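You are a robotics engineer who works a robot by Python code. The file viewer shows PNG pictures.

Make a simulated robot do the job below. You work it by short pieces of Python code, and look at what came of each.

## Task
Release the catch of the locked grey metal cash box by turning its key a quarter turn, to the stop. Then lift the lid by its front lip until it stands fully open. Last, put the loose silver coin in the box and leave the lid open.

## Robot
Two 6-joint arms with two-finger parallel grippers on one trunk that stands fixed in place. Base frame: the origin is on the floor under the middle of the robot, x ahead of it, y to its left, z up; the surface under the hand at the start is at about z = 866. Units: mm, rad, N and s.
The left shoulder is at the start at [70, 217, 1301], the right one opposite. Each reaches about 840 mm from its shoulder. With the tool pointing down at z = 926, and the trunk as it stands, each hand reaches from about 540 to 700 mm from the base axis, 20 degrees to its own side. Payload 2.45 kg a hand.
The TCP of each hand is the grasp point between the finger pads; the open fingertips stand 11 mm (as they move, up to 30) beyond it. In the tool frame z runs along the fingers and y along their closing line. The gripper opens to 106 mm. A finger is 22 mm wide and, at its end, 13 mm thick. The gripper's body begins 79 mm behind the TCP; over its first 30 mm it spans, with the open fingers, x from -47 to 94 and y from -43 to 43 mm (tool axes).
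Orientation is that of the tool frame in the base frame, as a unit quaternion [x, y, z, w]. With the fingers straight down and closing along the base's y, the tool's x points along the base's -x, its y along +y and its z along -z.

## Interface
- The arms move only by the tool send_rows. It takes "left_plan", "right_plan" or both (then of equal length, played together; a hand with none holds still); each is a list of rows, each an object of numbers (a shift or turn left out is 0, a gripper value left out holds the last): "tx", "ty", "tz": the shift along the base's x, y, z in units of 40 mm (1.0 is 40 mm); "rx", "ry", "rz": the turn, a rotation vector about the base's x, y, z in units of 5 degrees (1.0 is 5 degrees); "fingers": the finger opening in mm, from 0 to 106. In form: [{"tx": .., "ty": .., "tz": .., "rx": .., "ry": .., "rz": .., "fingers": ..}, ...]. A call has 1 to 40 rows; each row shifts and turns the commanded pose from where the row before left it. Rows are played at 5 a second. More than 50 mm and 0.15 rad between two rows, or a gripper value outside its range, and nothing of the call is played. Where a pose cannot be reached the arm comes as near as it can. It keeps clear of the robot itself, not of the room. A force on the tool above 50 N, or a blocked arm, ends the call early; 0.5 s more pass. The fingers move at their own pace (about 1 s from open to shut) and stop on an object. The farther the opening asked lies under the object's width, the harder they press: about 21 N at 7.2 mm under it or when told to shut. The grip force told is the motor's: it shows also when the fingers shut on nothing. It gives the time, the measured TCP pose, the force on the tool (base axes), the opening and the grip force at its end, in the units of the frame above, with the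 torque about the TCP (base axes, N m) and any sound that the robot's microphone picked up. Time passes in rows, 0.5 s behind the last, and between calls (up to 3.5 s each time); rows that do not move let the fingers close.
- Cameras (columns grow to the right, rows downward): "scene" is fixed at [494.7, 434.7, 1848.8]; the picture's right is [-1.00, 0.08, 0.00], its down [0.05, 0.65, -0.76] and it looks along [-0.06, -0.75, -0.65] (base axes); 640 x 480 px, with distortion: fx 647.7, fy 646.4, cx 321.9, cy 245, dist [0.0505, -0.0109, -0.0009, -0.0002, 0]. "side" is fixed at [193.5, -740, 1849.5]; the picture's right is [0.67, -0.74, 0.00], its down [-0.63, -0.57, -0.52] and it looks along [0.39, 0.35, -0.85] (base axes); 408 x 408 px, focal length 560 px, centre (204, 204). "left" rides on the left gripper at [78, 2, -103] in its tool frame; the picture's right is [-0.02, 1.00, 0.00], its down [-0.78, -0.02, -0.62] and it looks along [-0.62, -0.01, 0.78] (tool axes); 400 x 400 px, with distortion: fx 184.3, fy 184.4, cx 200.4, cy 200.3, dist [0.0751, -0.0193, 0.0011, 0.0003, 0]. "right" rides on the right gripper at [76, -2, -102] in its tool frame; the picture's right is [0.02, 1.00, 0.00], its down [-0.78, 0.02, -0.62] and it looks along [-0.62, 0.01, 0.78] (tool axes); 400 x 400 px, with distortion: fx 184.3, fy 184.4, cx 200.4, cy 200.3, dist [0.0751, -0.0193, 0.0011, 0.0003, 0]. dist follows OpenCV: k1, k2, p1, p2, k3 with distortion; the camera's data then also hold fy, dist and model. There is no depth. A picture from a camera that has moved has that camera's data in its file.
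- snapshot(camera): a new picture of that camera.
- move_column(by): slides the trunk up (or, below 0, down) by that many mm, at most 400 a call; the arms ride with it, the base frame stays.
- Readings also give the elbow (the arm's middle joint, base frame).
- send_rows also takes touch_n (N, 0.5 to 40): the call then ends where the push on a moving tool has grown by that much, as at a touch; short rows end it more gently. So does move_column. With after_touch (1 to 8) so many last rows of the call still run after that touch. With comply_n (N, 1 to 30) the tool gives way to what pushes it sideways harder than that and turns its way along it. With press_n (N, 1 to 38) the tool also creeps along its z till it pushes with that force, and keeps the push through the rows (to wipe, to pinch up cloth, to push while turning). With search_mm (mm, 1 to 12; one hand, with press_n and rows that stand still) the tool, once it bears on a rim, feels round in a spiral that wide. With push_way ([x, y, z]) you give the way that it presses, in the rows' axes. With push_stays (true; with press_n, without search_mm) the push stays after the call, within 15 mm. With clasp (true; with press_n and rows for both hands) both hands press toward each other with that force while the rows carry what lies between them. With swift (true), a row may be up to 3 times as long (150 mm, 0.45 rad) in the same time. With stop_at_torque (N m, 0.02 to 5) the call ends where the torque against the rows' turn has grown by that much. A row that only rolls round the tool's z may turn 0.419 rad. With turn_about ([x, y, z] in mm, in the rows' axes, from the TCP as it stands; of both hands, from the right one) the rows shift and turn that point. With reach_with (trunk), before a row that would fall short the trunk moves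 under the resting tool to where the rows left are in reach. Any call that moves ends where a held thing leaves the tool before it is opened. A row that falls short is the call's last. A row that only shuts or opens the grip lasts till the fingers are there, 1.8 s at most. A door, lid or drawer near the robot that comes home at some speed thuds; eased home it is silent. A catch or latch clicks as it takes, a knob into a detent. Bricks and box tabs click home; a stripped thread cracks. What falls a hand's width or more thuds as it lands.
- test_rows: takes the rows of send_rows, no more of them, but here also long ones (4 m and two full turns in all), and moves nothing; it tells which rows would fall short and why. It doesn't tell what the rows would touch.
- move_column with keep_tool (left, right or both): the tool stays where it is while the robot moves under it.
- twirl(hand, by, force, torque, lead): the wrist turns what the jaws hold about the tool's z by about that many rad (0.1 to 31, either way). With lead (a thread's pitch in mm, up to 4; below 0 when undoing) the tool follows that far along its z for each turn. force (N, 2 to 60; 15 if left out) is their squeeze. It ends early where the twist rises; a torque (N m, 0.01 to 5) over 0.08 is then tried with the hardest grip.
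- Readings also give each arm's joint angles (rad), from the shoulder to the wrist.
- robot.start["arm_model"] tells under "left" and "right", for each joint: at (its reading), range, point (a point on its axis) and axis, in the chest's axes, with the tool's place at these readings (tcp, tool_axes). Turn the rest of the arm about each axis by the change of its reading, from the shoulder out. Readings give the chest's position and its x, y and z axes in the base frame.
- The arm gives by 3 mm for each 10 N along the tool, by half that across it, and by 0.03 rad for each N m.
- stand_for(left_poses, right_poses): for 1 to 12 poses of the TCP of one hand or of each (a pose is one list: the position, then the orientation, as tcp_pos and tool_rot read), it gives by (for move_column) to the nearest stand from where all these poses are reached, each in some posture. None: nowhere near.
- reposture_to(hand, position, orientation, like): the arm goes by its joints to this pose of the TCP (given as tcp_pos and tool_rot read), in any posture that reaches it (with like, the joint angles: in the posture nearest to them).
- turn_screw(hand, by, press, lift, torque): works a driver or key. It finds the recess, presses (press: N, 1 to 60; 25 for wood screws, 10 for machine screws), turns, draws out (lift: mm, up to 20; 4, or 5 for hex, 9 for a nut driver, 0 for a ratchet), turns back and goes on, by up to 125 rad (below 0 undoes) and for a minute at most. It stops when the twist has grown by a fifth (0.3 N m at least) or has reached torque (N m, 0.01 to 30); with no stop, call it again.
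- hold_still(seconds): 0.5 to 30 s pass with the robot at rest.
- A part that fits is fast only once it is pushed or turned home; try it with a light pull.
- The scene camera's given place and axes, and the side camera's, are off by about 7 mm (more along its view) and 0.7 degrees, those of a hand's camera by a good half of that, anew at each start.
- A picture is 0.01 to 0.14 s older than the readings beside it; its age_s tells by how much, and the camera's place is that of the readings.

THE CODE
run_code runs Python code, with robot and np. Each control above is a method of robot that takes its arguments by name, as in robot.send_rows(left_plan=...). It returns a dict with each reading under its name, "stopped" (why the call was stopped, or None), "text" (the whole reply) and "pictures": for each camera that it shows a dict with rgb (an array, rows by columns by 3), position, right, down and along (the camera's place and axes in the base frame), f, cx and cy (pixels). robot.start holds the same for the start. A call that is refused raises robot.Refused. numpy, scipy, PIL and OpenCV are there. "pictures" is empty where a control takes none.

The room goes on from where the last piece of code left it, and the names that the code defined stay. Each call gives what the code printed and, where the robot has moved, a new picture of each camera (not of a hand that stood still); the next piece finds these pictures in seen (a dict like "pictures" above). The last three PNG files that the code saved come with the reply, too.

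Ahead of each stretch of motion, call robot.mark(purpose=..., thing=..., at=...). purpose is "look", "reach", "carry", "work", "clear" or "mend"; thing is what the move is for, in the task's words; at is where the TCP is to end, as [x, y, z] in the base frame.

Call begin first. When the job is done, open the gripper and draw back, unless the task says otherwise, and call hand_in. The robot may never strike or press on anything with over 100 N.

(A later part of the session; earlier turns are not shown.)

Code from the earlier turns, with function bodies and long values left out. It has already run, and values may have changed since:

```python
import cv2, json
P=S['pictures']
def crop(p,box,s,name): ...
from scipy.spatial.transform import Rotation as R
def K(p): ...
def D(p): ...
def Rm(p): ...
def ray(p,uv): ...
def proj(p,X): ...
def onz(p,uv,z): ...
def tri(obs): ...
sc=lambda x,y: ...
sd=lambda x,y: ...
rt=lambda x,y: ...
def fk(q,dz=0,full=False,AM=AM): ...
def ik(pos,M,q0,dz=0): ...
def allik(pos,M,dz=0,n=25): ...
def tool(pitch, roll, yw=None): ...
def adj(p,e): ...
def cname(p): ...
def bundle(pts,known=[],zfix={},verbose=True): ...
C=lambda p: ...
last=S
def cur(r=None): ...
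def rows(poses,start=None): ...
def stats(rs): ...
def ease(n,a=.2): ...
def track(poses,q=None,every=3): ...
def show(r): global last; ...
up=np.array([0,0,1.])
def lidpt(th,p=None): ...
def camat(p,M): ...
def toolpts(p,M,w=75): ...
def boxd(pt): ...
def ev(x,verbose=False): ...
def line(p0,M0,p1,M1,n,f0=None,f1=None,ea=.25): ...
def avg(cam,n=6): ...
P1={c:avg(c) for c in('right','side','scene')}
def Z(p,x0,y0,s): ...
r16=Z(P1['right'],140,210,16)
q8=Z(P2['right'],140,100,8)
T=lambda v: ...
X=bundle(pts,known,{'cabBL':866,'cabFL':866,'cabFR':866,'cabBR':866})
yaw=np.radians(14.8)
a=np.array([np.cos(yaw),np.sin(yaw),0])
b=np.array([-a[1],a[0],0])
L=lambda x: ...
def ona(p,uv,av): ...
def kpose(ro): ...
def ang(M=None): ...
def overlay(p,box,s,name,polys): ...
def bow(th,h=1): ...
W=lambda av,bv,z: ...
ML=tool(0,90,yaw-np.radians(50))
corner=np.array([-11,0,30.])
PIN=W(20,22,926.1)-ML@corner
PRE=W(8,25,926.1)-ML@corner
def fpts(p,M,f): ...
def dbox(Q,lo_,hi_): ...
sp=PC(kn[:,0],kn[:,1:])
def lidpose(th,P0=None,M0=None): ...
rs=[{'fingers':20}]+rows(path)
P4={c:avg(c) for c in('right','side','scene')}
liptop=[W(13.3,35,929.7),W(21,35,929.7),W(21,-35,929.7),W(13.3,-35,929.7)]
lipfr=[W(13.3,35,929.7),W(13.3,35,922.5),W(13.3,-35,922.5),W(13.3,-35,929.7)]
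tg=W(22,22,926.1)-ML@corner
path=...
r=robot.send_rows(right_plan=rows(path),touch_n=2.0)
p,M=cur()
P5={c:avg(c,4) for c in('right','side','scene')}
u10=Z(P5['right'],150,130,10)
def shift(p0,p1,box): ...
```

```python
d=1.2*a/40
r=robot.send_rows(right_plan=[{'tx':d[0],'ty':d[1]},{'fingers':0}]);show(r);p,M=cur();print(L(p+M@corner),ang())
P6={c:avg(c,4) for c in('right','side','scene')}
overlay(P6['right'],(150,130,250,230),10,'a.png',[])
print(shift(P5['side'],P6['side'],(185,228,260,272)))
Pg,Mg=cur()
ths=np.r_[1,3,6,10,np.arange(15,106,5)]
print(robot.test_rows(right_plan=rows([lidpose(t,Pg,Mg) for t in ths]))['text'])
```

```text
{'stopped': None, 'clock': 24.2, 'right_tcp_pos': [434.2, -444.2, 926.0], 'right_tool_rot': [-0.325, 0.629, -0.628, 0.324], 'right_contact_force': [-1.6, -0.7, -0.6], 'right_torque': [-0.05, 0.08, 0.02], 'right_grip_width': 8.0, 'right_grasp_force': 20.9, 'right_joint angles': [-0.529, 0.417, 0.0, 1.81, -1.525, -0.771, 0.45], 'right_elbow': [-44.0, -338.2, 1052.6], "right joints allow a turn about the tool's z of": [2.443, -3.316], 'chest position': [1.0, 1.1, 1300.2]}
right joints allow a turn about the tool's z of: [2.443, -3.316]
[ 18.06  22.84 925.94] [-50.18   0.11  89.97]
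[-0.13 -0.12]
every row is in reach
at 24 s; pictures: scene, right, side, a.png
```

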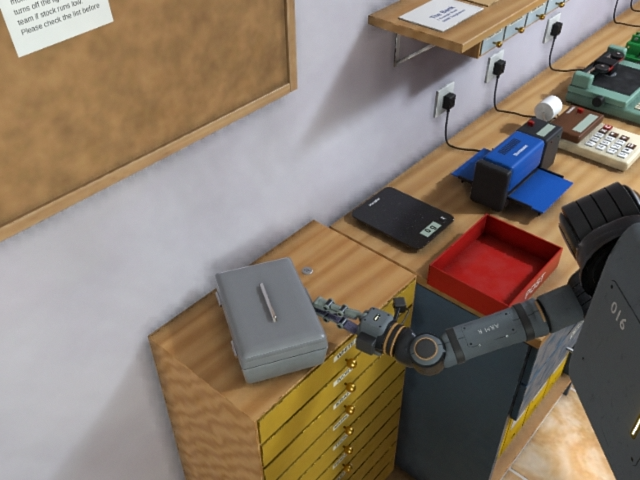

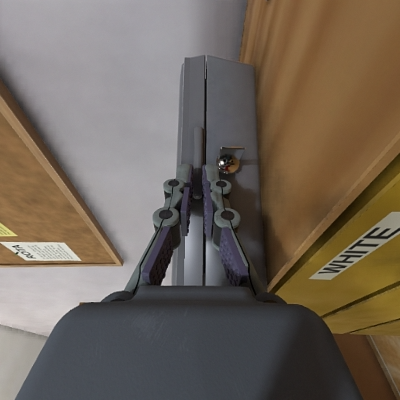

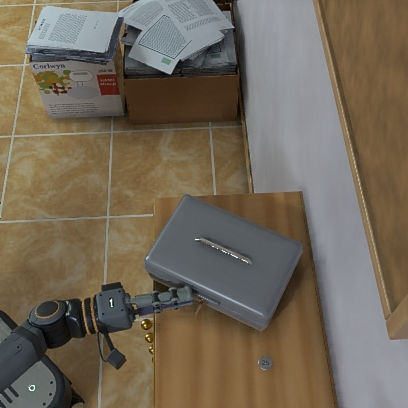

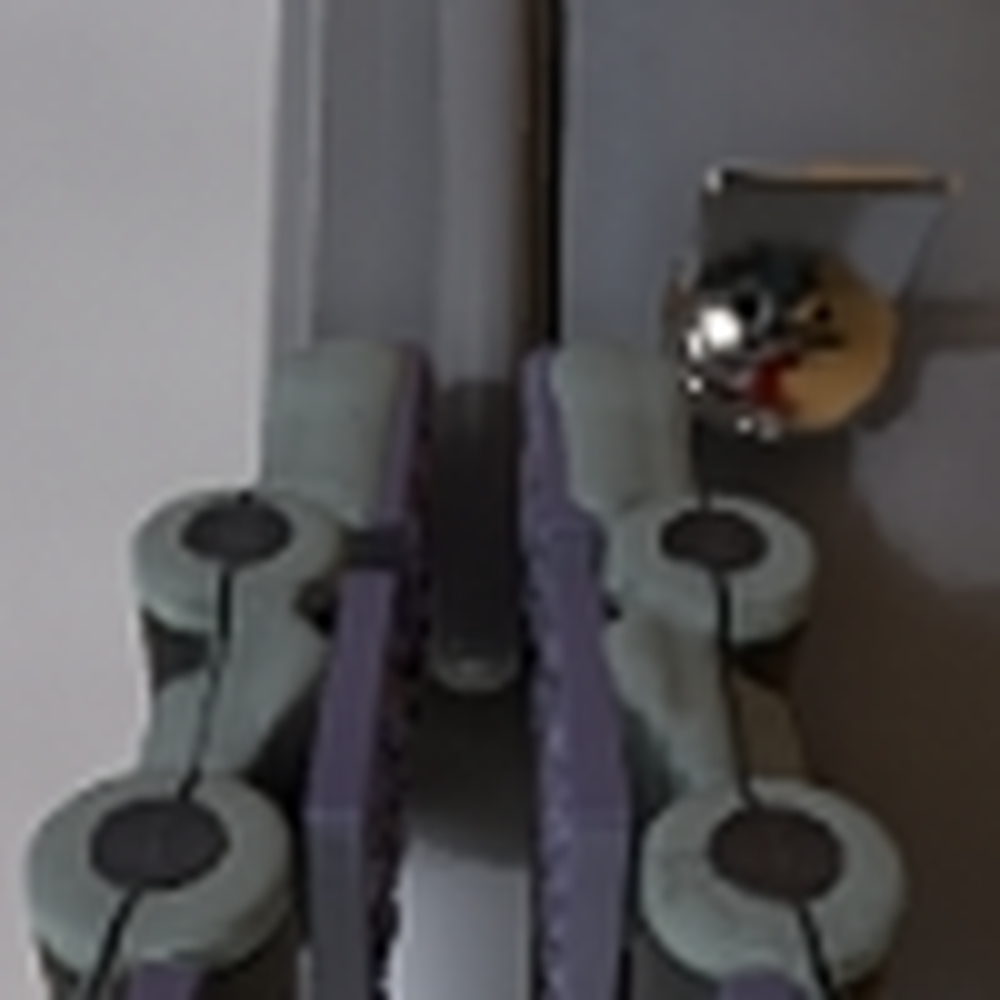

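```python
hinge=W(187.5,0,919.5)
robot.mark(purpose='work',thing='lid of the cash box',at=lidpose(105,Pg,Mg)[0].tolist())
r=robot.send_rows(right_plan=rows([lidpose(t,Pg,Mg) for t in(1,2.5,4,5.5,7,8.5,10)]),touch_n=8);show(r)
print(cur()[0]-lidpose(10,Pg,Mg)[0])
P7={c:avg(c,3) for c in('right','side','scene')}
overlay(P7['right'],(150,130,250,230),10,'a.png',[]);overlay(P7['scene'],(200,230,380,400),6,'b.png',[])
```

```text
{'stopped': None, 'clock': 26.3, 'right_tcp_pos': [438.3, -443.4, 961.1], 'right_tool_rot': [-0.383, 0.64, -0.611, 0.264], 'right_contact_force': [-1.9, 1.4, -1.7], 'right_torque': [-0.05, 0.08, 0.03], 'right_grip_width': 8.0, 'right_grasp_force': 21.0, 'right_joint angles': [-0.583, 0.569, 0.0, 2.009, -1.119, -0.852, 0.037], 'right_elbow': [-44.4, -379.5, 1077.5], "right joints allow a turn about the tool's z of": [2.967, -2.967], 'chest position': [1.3, 1.0, 1300.2]}
right joints allow a turn about the tool's z of: [2.967, -2.967]
[ 0.11 -0.25  0.97]
at 26 s; pictures: scene, right, side, a.png, b.png
```

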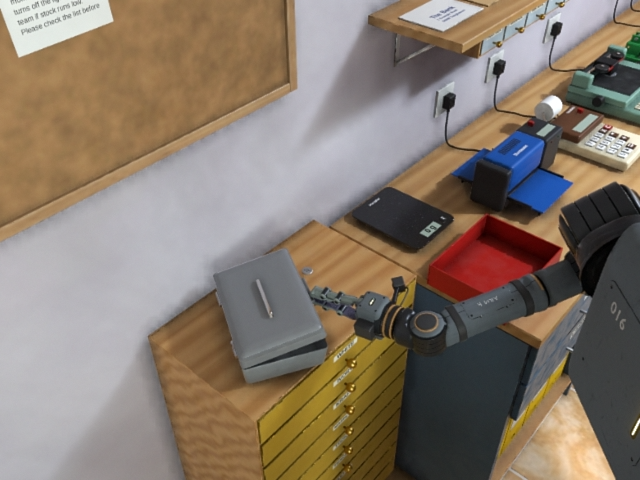

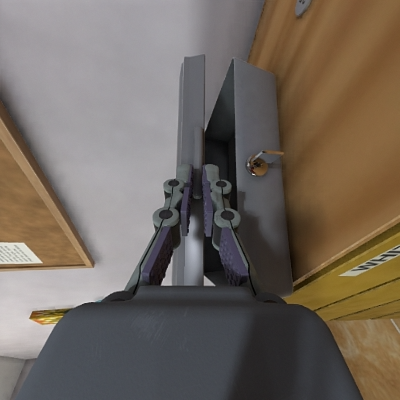

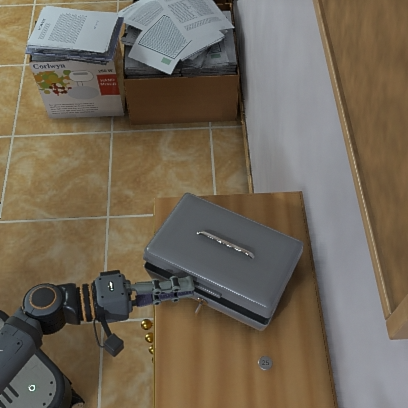

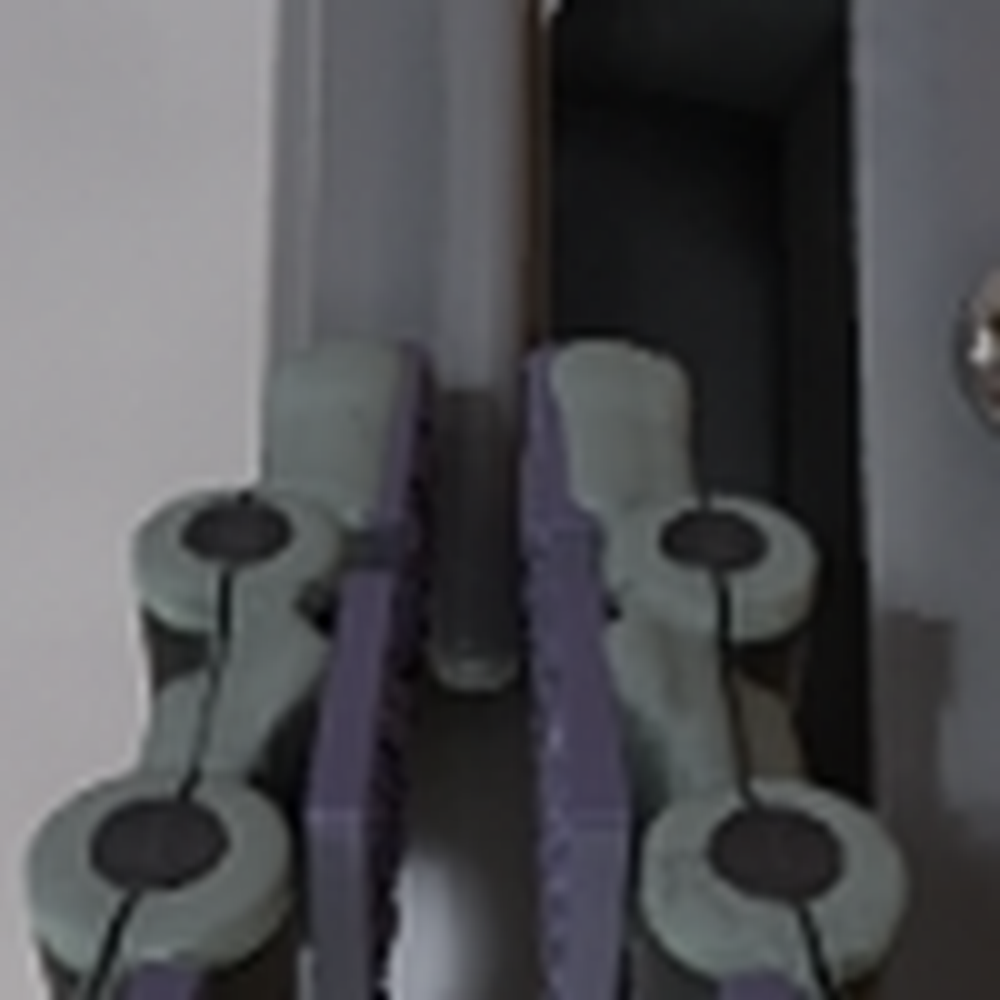

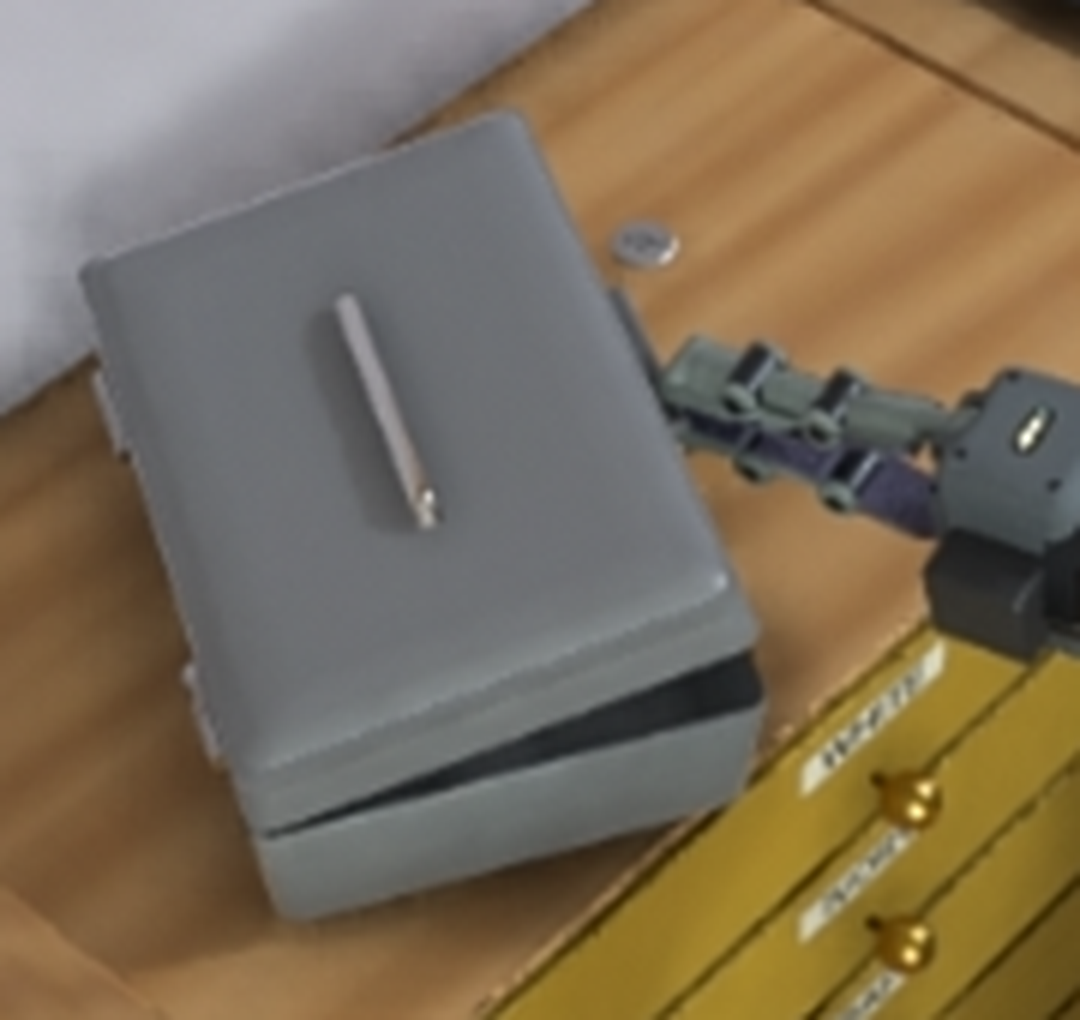

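```python
ths=10+50*ease(14,.2)
r=robot.send_rows(right_plan=rows([lidpose(t,Pg,Mg) for t in ths],lidpose(10,Pg,Mg)));show(r)
def lidinfo(th):
    p,M=cur();pe,Me=lidpose(th,Pg,Mg);Rl=R.from_rotvec(b*np.radians(th));rad=Rl.apply(-a);tan=Rl.apply(up);B=np.array([rad,tan,b])
    print('err rad,tan,b',B@(p-pe),'rot',B@np.degrees(R.from_matrix(M@Me.T).as_rotvec()),'F',B@last['right_contact_force'],'T',B@last['right_torque'])
lidinfo(60)
P8={c:avg(c,3) for c in('right','side','scene')}
overlay(P8['right'],(150,130,250,230),10,'a.png',[]);overlay(P8['scene'],(180,200,380,400),5,'b.png',[])
print(shift(P7['scene'],P8['scene'],(245,370,300,390)))
```

```text
{'stopped': None, 'clock': 29.6, 'right_tcp_pos': [535.6, -417.3, 1094.5], 'right_tool_rot': [0.625, -0.623, 0.467, 0.066], 'right_contact_force': [-1.6, 0.3, -0.9], 'right_torque': [0.0, 0.18, 0.06], 'right_grip_width': 8.0, 'right_grasp_force': 21.1, 'right_joint angles': [0.22, 0.34, 0.0, 2.065, -0.421, -1.641, -1.716], 'right_elbow': [159.1, -316.5, 1034.0], "right joints allow a turn about the tool's z of": [4.712, -1.222], 'chest position': [2.5, 0.6, 1301.3]}
right joints allow a turn about the tool's z of: [4.712, -1.222]
err rad,tan,b [0.55 1.16 0.11] rot [-0.26 -0.13 -0.02] F [-0.04 -1.72  0.7 ] T [0.03 0.07 0.17]
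[ 0.1 -0.6]
at 30 s; pictures: scene, right, side, a.png, b.png
```

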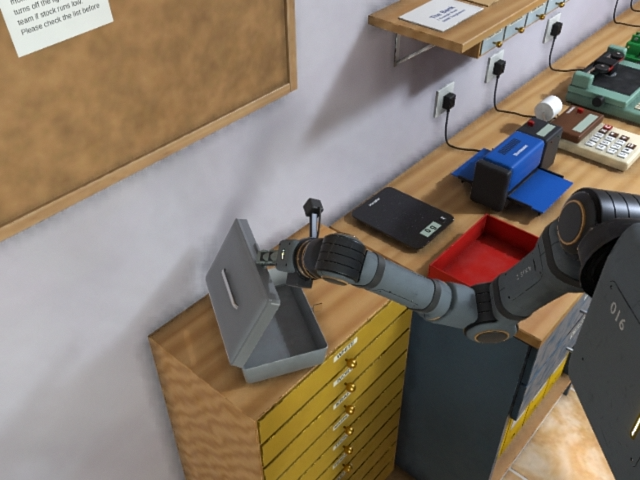

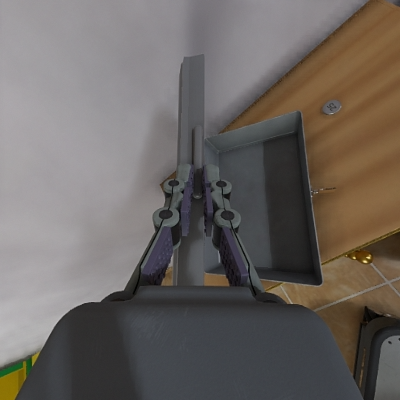

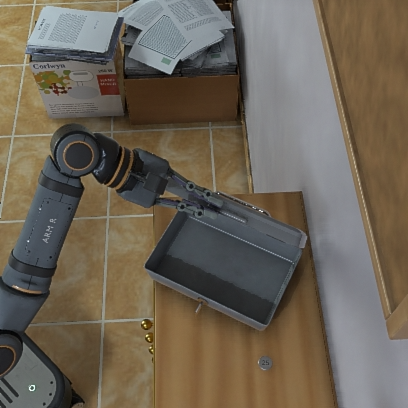

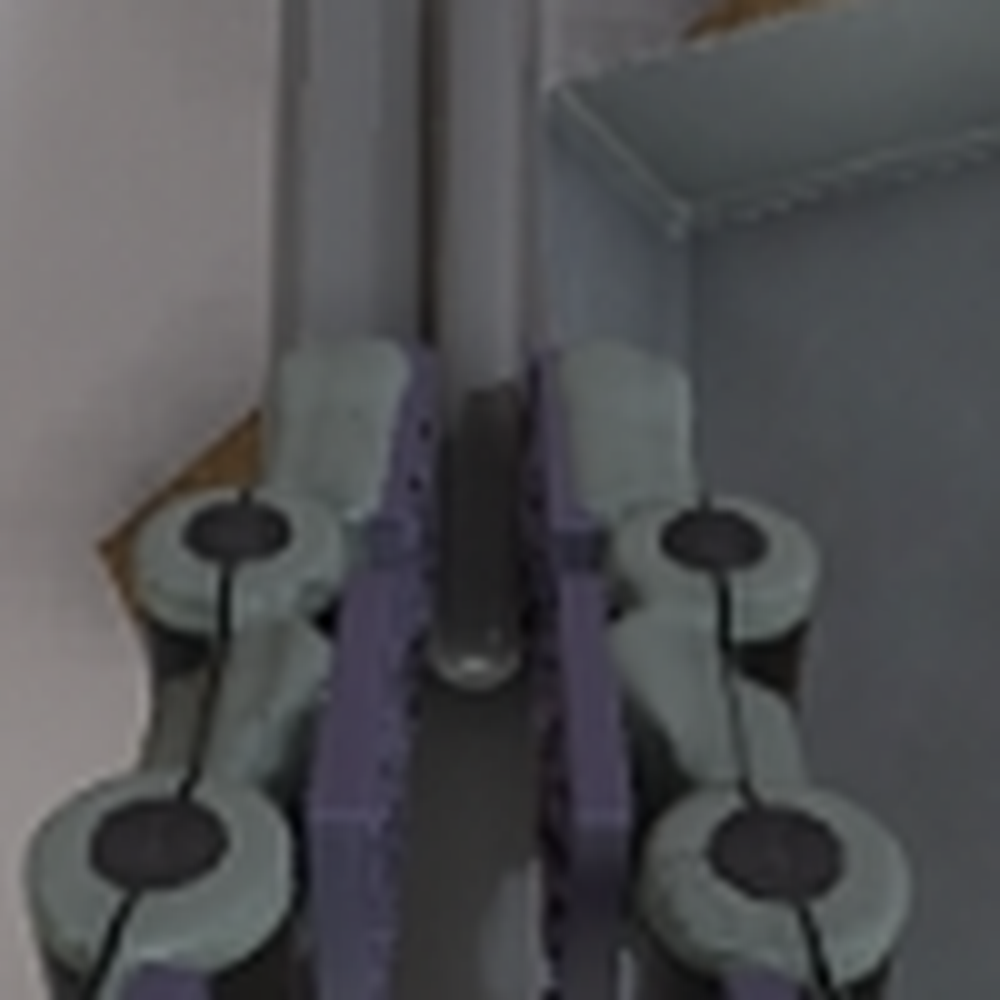

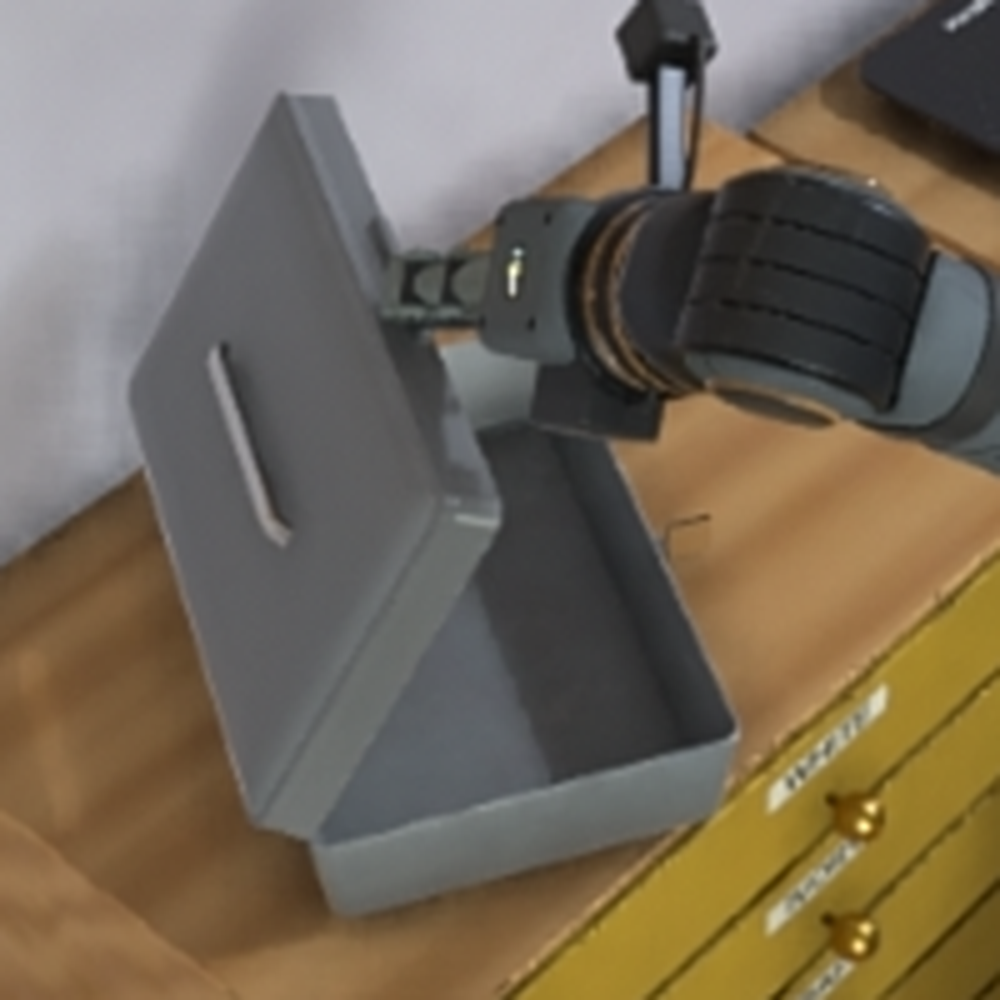

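```python
wn=np.array([X['cabBL'][1]-X['cabBR'][1],X['cabBR'][0]-X['cabBL'][0],0]);wn/=np.linalg.norm(wn)
for o in(sd(596,60),(P['side'],(241,125))): print('skirting foot',(onz(C(o[0]),o[1],0)-X['cabBL'])@wn)
print('left cam',(onz(P['left'],(190,213),0)-X['cabBL'])@wn,(onz(P['left'],(100,142),0)-X['cabBL'])@wn)
for th in(90,100,110,115): print(th,(lidpose(th,W(20,-121,944),Mg)[0]-X['cabBL'])@wn)
ths=60+30*ease(9,.25)
r=robot.send_rows(right_plan=rows([lidpose(t,Pg,Mg) for t in ths],lidpose(60,Pg,Mg)));show(r);lidinfo(90)
P9={c:avg(c,3) for c in('right','side','scene')}
overlay(P9['right'],(150,130,250,230),10,'a.png',[]);overlay(P9['scene'],(160,200,360,400),5,'b.png',[])
print(shift(P7['scene'],P9['scene'],(245,370,300,390)))
print(robot.test_rows(right_plan=rows([lidpose(t,Pg,Mg) for t in range(92,117,2)],lidpose(90,Pg,Mg)))['text'])
```

```text
skirting foot -5.220625701481564
skirting foot -8.056436986356912
left cam 16.830526375944512 -47.926815890850634
90 -15.349915528889008
100 -0.9876853428215728
110 12.565808281918699
115 18.909277521435286
{'stopped': None, 'clock': 31.8, 'right_tcp_pos': [632.3, -390.9, 1117.5], 'right_tool_rot': [0.719, -0.55, 0.336, 0.258], 'right_contact_force': [-0.2, 1.5, -1.9], 'right_torque': [0.04, 0.07, -0.01], 'right_grip_width': 8.0, 'right_grasp_force': 20.6, 'right_joint angles': [0.771, 0.037, 0.0, 1.372, -0.82, -1.745, -2.175], 'right_elbow': [297.3, -229.7, 1109.2], "right joints allow a turn about the tool's z of": [5.061, -0.698], 'chest position': [4.1, 0.7, 1300.6]}
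right joints allow a turn about the tool's z of: [5.061, -0.698]
err rad,tan,b [0.9  1.55 0.93] rot [ 0.4   0.03 -0.02] F [-1.9   0.19  1.5 ] T [-0.01  0.06  0.06]
[ 0.16 -0.62]
right hand would fall short: row 10, 11, 12, 13 (row 10: the arm is stretched; short by 7.0 mm and 0.035 rad; no clear posture reaches the last pose from here; it does with the tool turned by [0.262, -0.279, 0.367] rad about the base axes; with reach_with the robot looks for a place from which the rows are in reach)
at 32 s; pictures: scene, right, side, a.png, b.png
```

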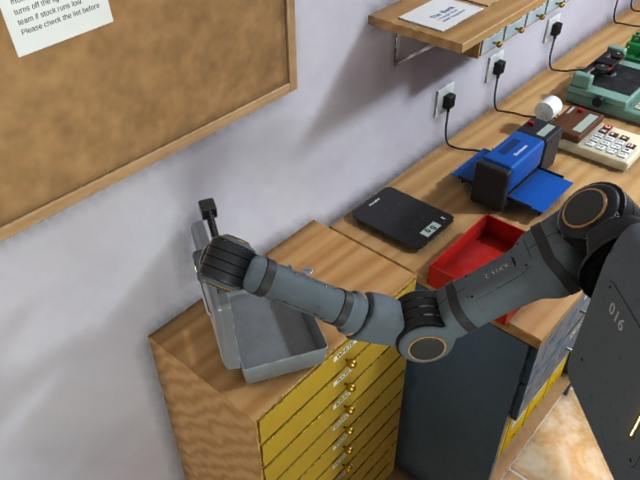

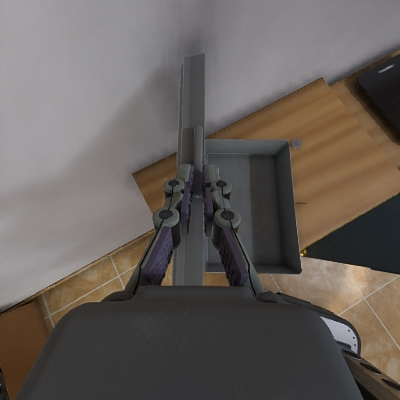

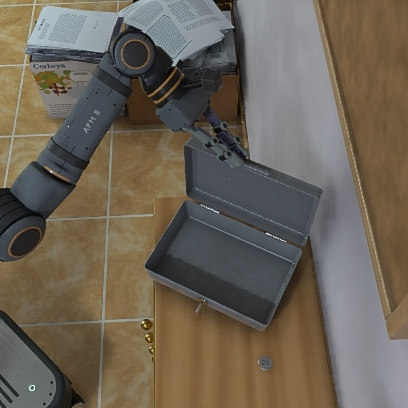

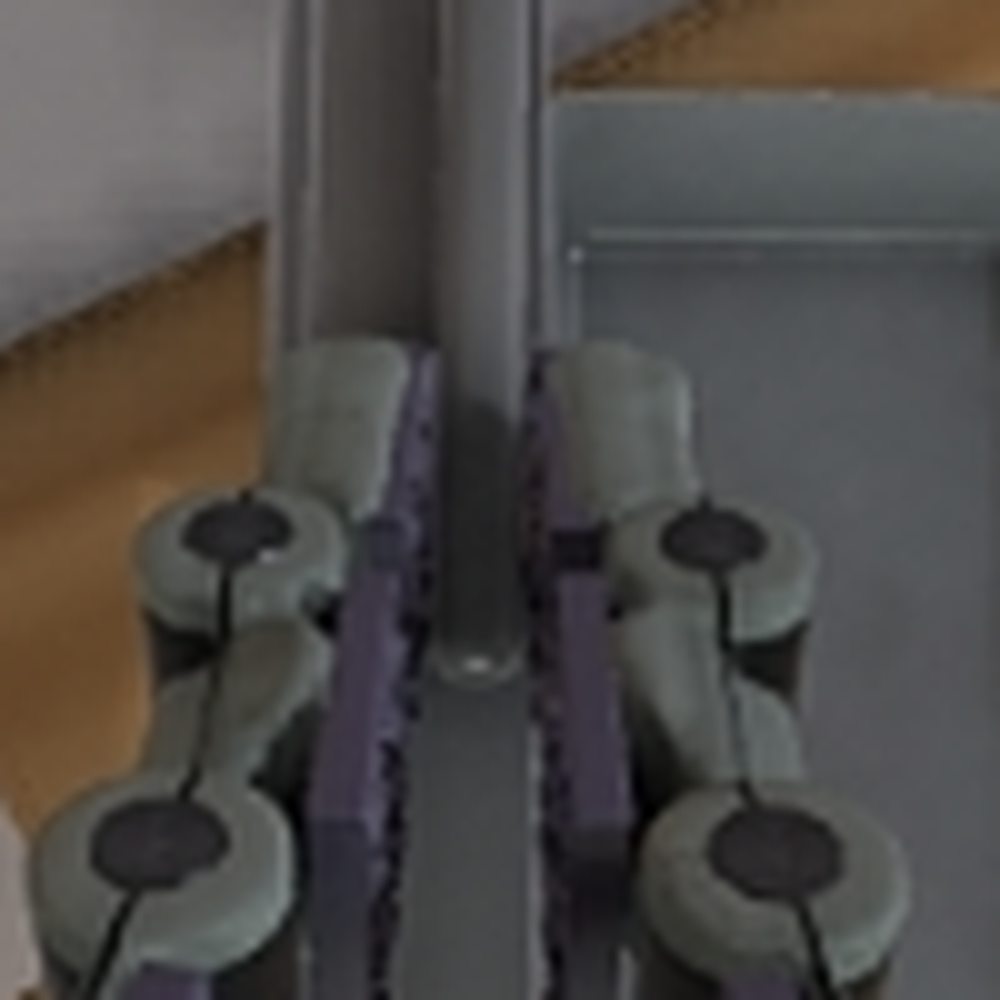

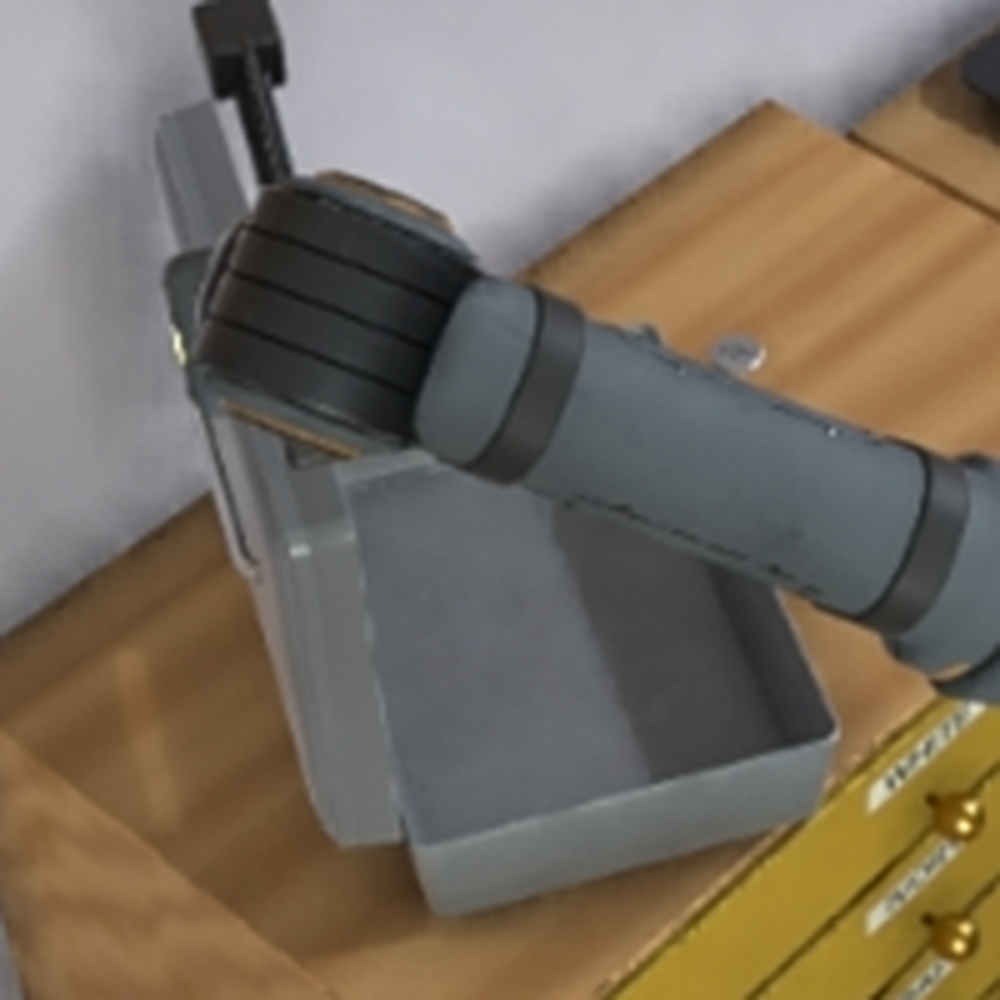

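```python
cg=Pg+Mg@corner-2*a
cl=Mg.T@(cg-Pg)
def lid2(th):
    Rl=R.from_rotvec(b*np.radians(th));c=hinge+Rl.apply(cg-hinge+a*1.0*np.clip((th-90)/6,0,1))
    M=R.from_rotvec(b*np.radians(90+(th-90)*.58)).as_matrix()@Mg;return c-M@cl,M
path=[lid2(t) for t in np.r_[91,92.5,94,95.5,97,np.arange(98,117,1.0)]]
rs=rows(path,lid2(90));t=robot.test_rows(right_plan=rs)['text'];print(t)
if 'every row' in t:
    r=robot.send_rows(right_plan=rs,touch_n=3.0);show(r)
    def lidang():
        p,M=cur();v=p+M@cl-hinge;v0=cg-hinge;return np.degrees(np.arctan2(v[2],-v@a)-np.arctan2(v0[2],-v0@a))
    print(lidang());lidinfo(lidang())
    P10={c:avg(c,3) for c in('right','side','scene')}
    overlay(P10['right'],(150,130,250,230),10,'a.png',[]);overlay(P10['scene'],(140,200,340,400),5,'b.png',[]);overlay(P10['side'],(135,110,365,340),4,'c.png',[])
    print(shift(P9['scene'],P10['scene'],(245,370,300,390)))
```

```text
right hand would fall short: row 22, 23, 24 (row 22: the arm is stretched; short by 4.0 mm and 0.0 rad; no clear posture reaches the last pose from here; it does with the tool turned by [0.192, -0.297, 0.384] rad about the base axes; with reach_with the robot looks for a place from which the rows are in reach)
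at 32 s; pictures: scene, side
```

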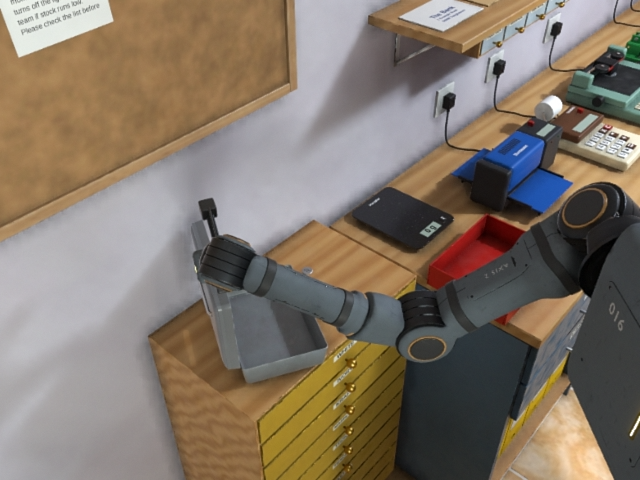

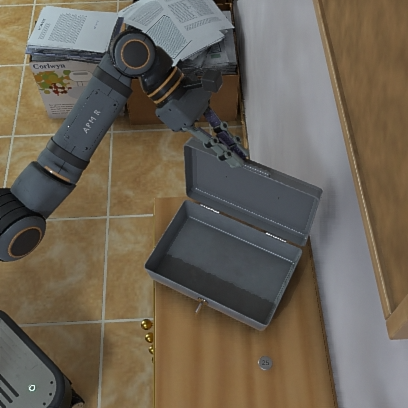

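```python
r=robot.send_rows(right_plan=rs[:20],touch_n=3.0);show(r)
def lidang():
    p,M=cur();v=p+M@cl-hinge;v0=cg-hinge;return np.degrees(np.arctan2(v[2],-v@a)-np.arctan2(v0[2],-v0@a))
print(lidang());lidinfo(lidang())
P10={c:avg(c,3) for c in('right','side','scene')}
overlay(P10['right'],(150,130,250,230),10,'a.png',[]);overlay(P10['scene'],(140,200,340,400),5,'b.png',[]);overlay(P10['side'],(135,110,365,340),4,'c.png',[])
print(shift(P9['scene'],P10['scene'],(245,370,300,390)))
```

```text
{'stopped': "stopped in row 6 (right hand): the force on the tool changed by as much as was asked; the commanded pose now lies on the row's line, as far along as the tool got", 'clock': 33.6, 'right_tcp_pos': [650.0, -385.3, 1115.3], 'right_tool_rot': [0.725, -0.54, 0.319, 0.284], 'right_contact_force': [0.0, 1.2, 3.5], 'right_torque': [-0.05, 0.06, 0.09], 'right_grip_width': 8.4, 'right_grasp_force': 20.5, 'right_joint angles': [0.86, 0.014, 0.0, 1.201, -0.859, -1.726, -2.162], 'right_elbow': [313.9, -221.0, 1130.8], "right joints allow a turn about the tool's z of": [5.061, -0.698], 'chest position': [2.3, 1.0, 1301.4]}
right joints allow a turn about the tool's z of: [5.061, -0.698]
stopped in row 6 (right hand): the force on the tool changed by as much as was asked; the commanded pose now lies on the row's line, as far along as the tool got
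96.15964959131259
err rad,tan,b [ 0.43 -1.07  1.82] rot [ 0.08 -0.29 -2.4 ] F [ 3.51 -0.07  1.16] T [ 0.09 -0.04  0.07]
[ 0.03 -0.01]
at 34 s; pictures: scene, right, side, a.png, b.png, c.png
```

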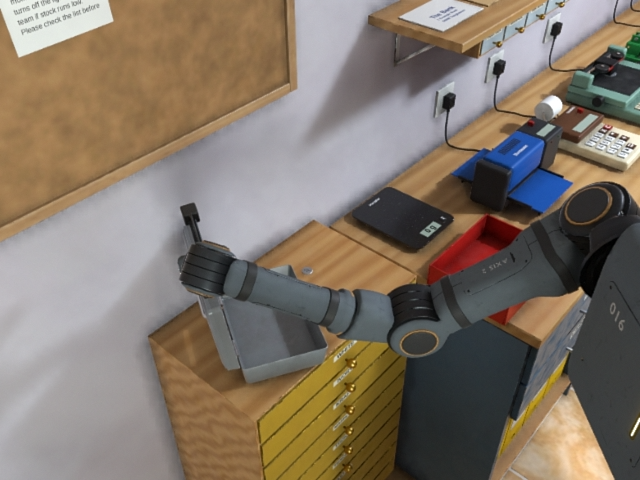

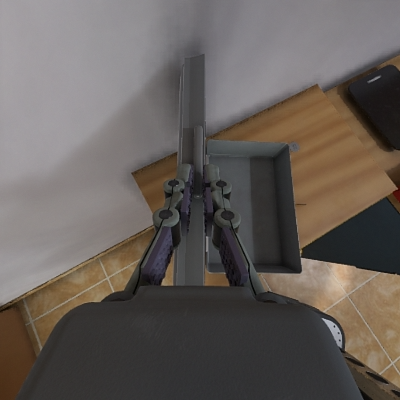

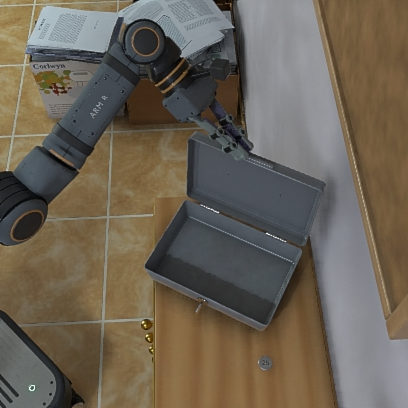

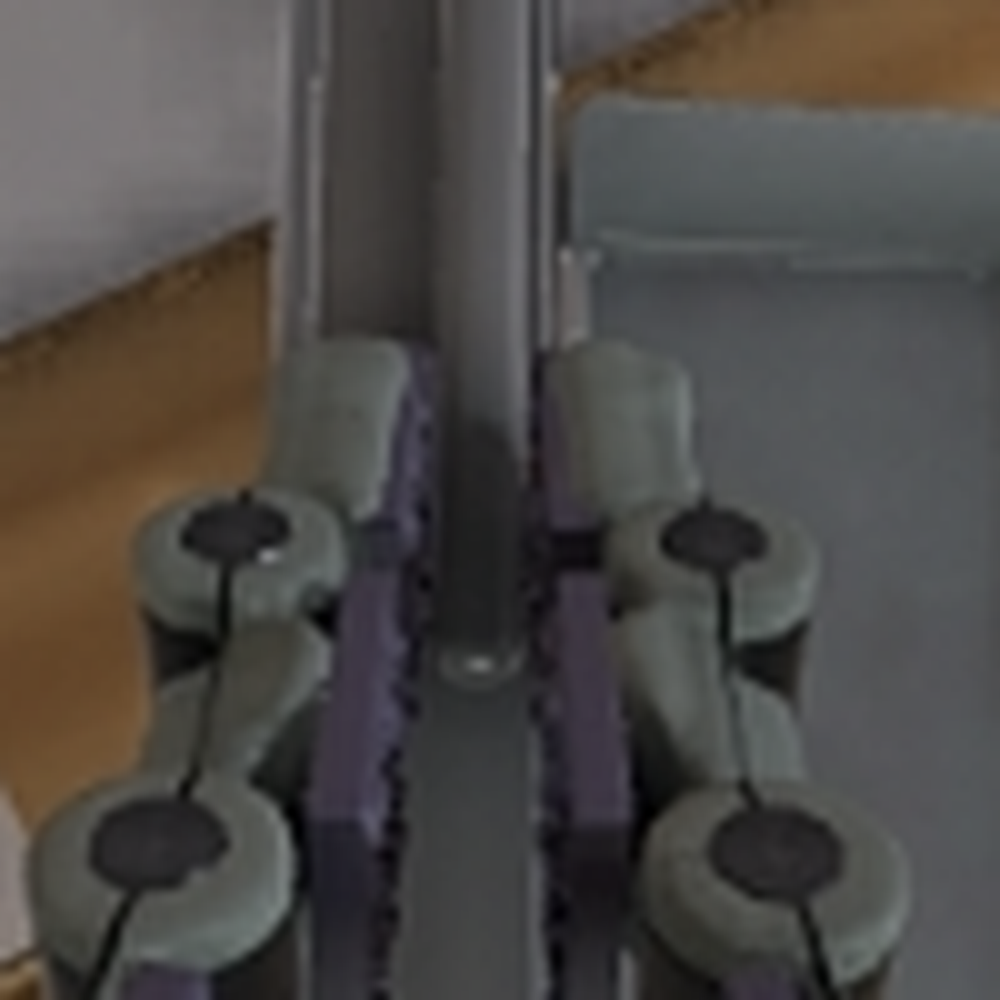

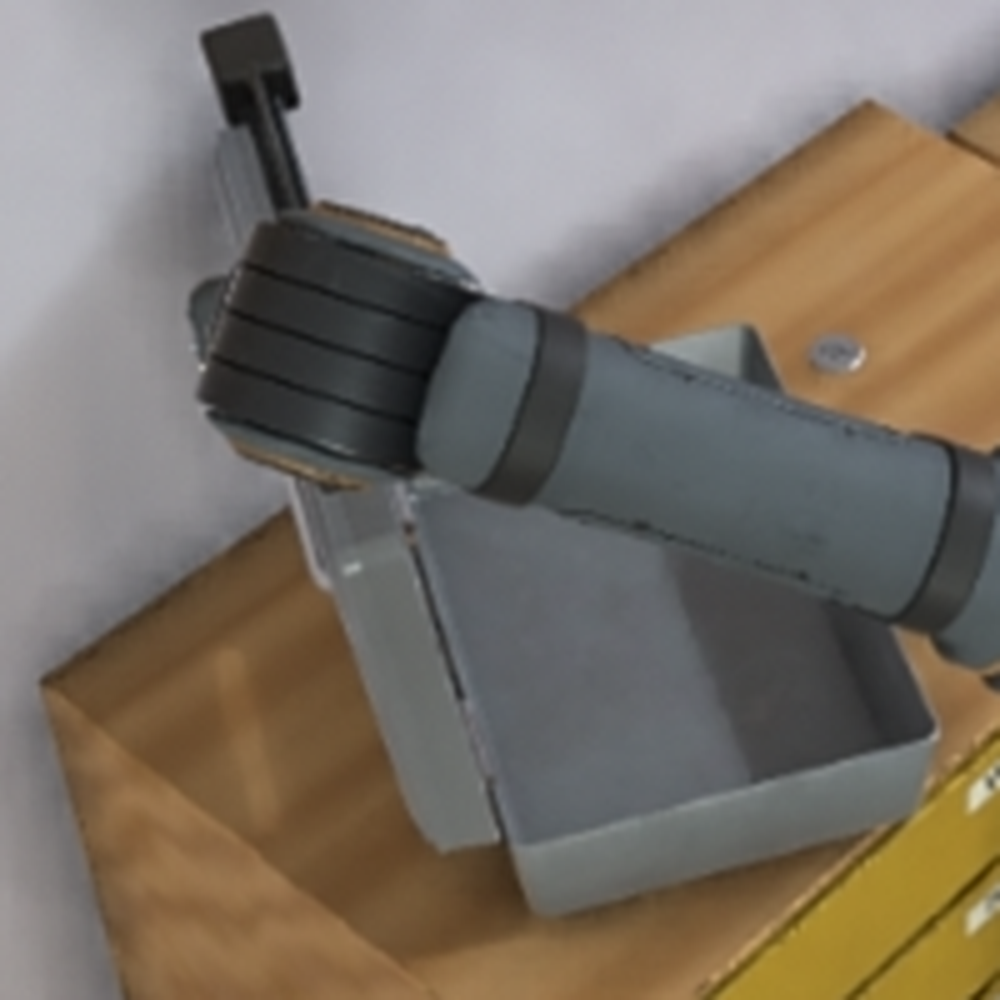

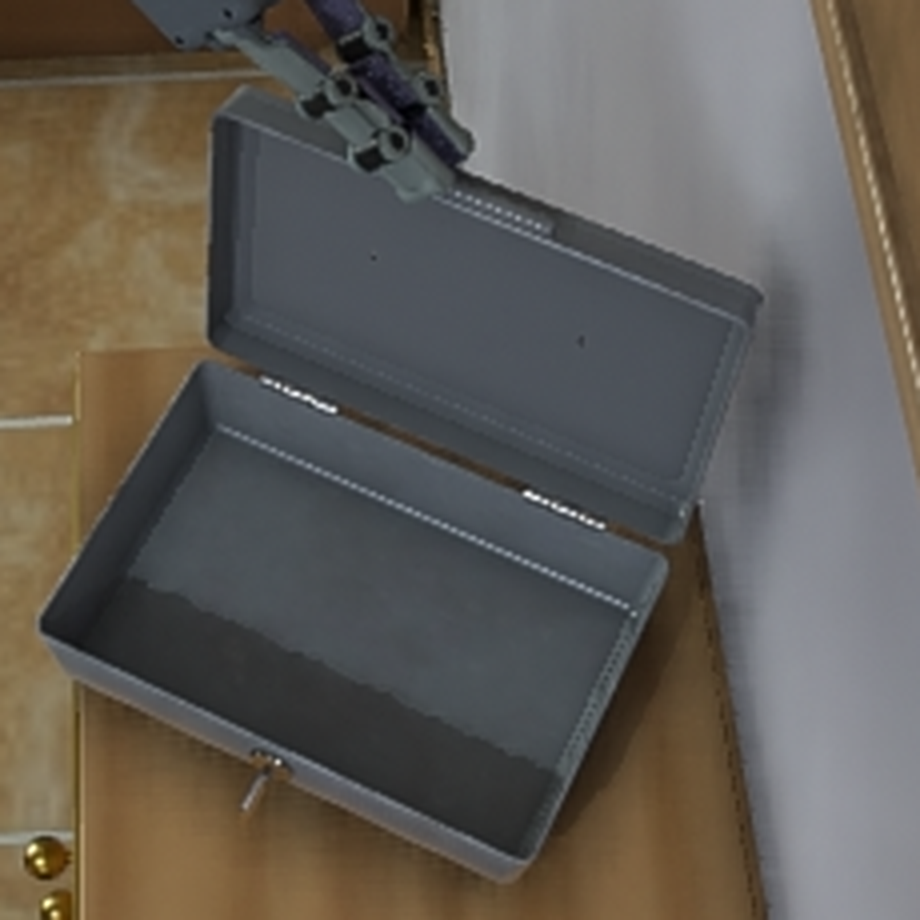

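```python
th0=lidang()
def lid3(th):
    p,M=lid2(th);return p+R.from_rotvec(b*np.radians(th)).apply(-a)*.3*np.clip((th-th0)/5,0,1),M
r=robot.send_rows(right_plan=rows([lid3(t) for t in np.linspace(th0,105,9)[1:]],lid3(th0)),touch_n=3.0);show(r)
print(lidang());lidinfo(lidang())
P10={c:avg(c,3) for c in('right','side','scene')}
overlay(P10['right'],(150,130,250,230),10,'a.png',[]);overlay(P10['scene'],(140,200,340,400),5,'b.png',[]);overlay(P10['side'],(135,110,365,340),4,'c.png',[])
print(shift(P9['scene'],P10['scene'],(245,370,300,390)),shift(P9['side'],P10['side'],(160,280,270,335)))
```

```text
{'stopped': "stopped in row 2 (right hand): the force on the tool changed by as much as was asked; the commanded pose now lies on the row's line, as far along as the tool got", 'clock': 34.5, 'right_tcp_pos': [651.1, -385.8, 1114.8], 'right_tool_rot': [0.728, -0.536, 0.315, 0.288], 'right_contact_force': [1.4, 0.0, 1.9], 'right_torque': [0.03, 0.0, 0.12], 'right_grip_width': 8.0, 'right_grasp_force': 20.6, 'right_joint angles': [0.867, 0.014, 0.0, 1.189, -0.86, -1.73, -2.171], 'right_elbow': [317.0, -220.9, 1131.0], "right joints allow a turn about the tool's z of": [5.061, -0.698], 'chest position': [2.8, 1.2, 1301.3]}
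right joints allow a turn about the tool's z of: [5.061, -0.698]
stopped in row 2 (right hand): the force on the tool changed by as much as was asked; the commanded pose now lies on the row's line, as far along as the tool got
96.39338986409827
err rad,tan,b [ 0.05 -0.89  1.06] rot [ 0.33 -0.23 -1.8 ] F [ 2.04  1.13 -0.36] T [ 0.12  0.02 -0.01]
[0.02 0.01] [0.02 0.01]
at 35 s; pictures: scene, side, a.png, b.png, c.png
```

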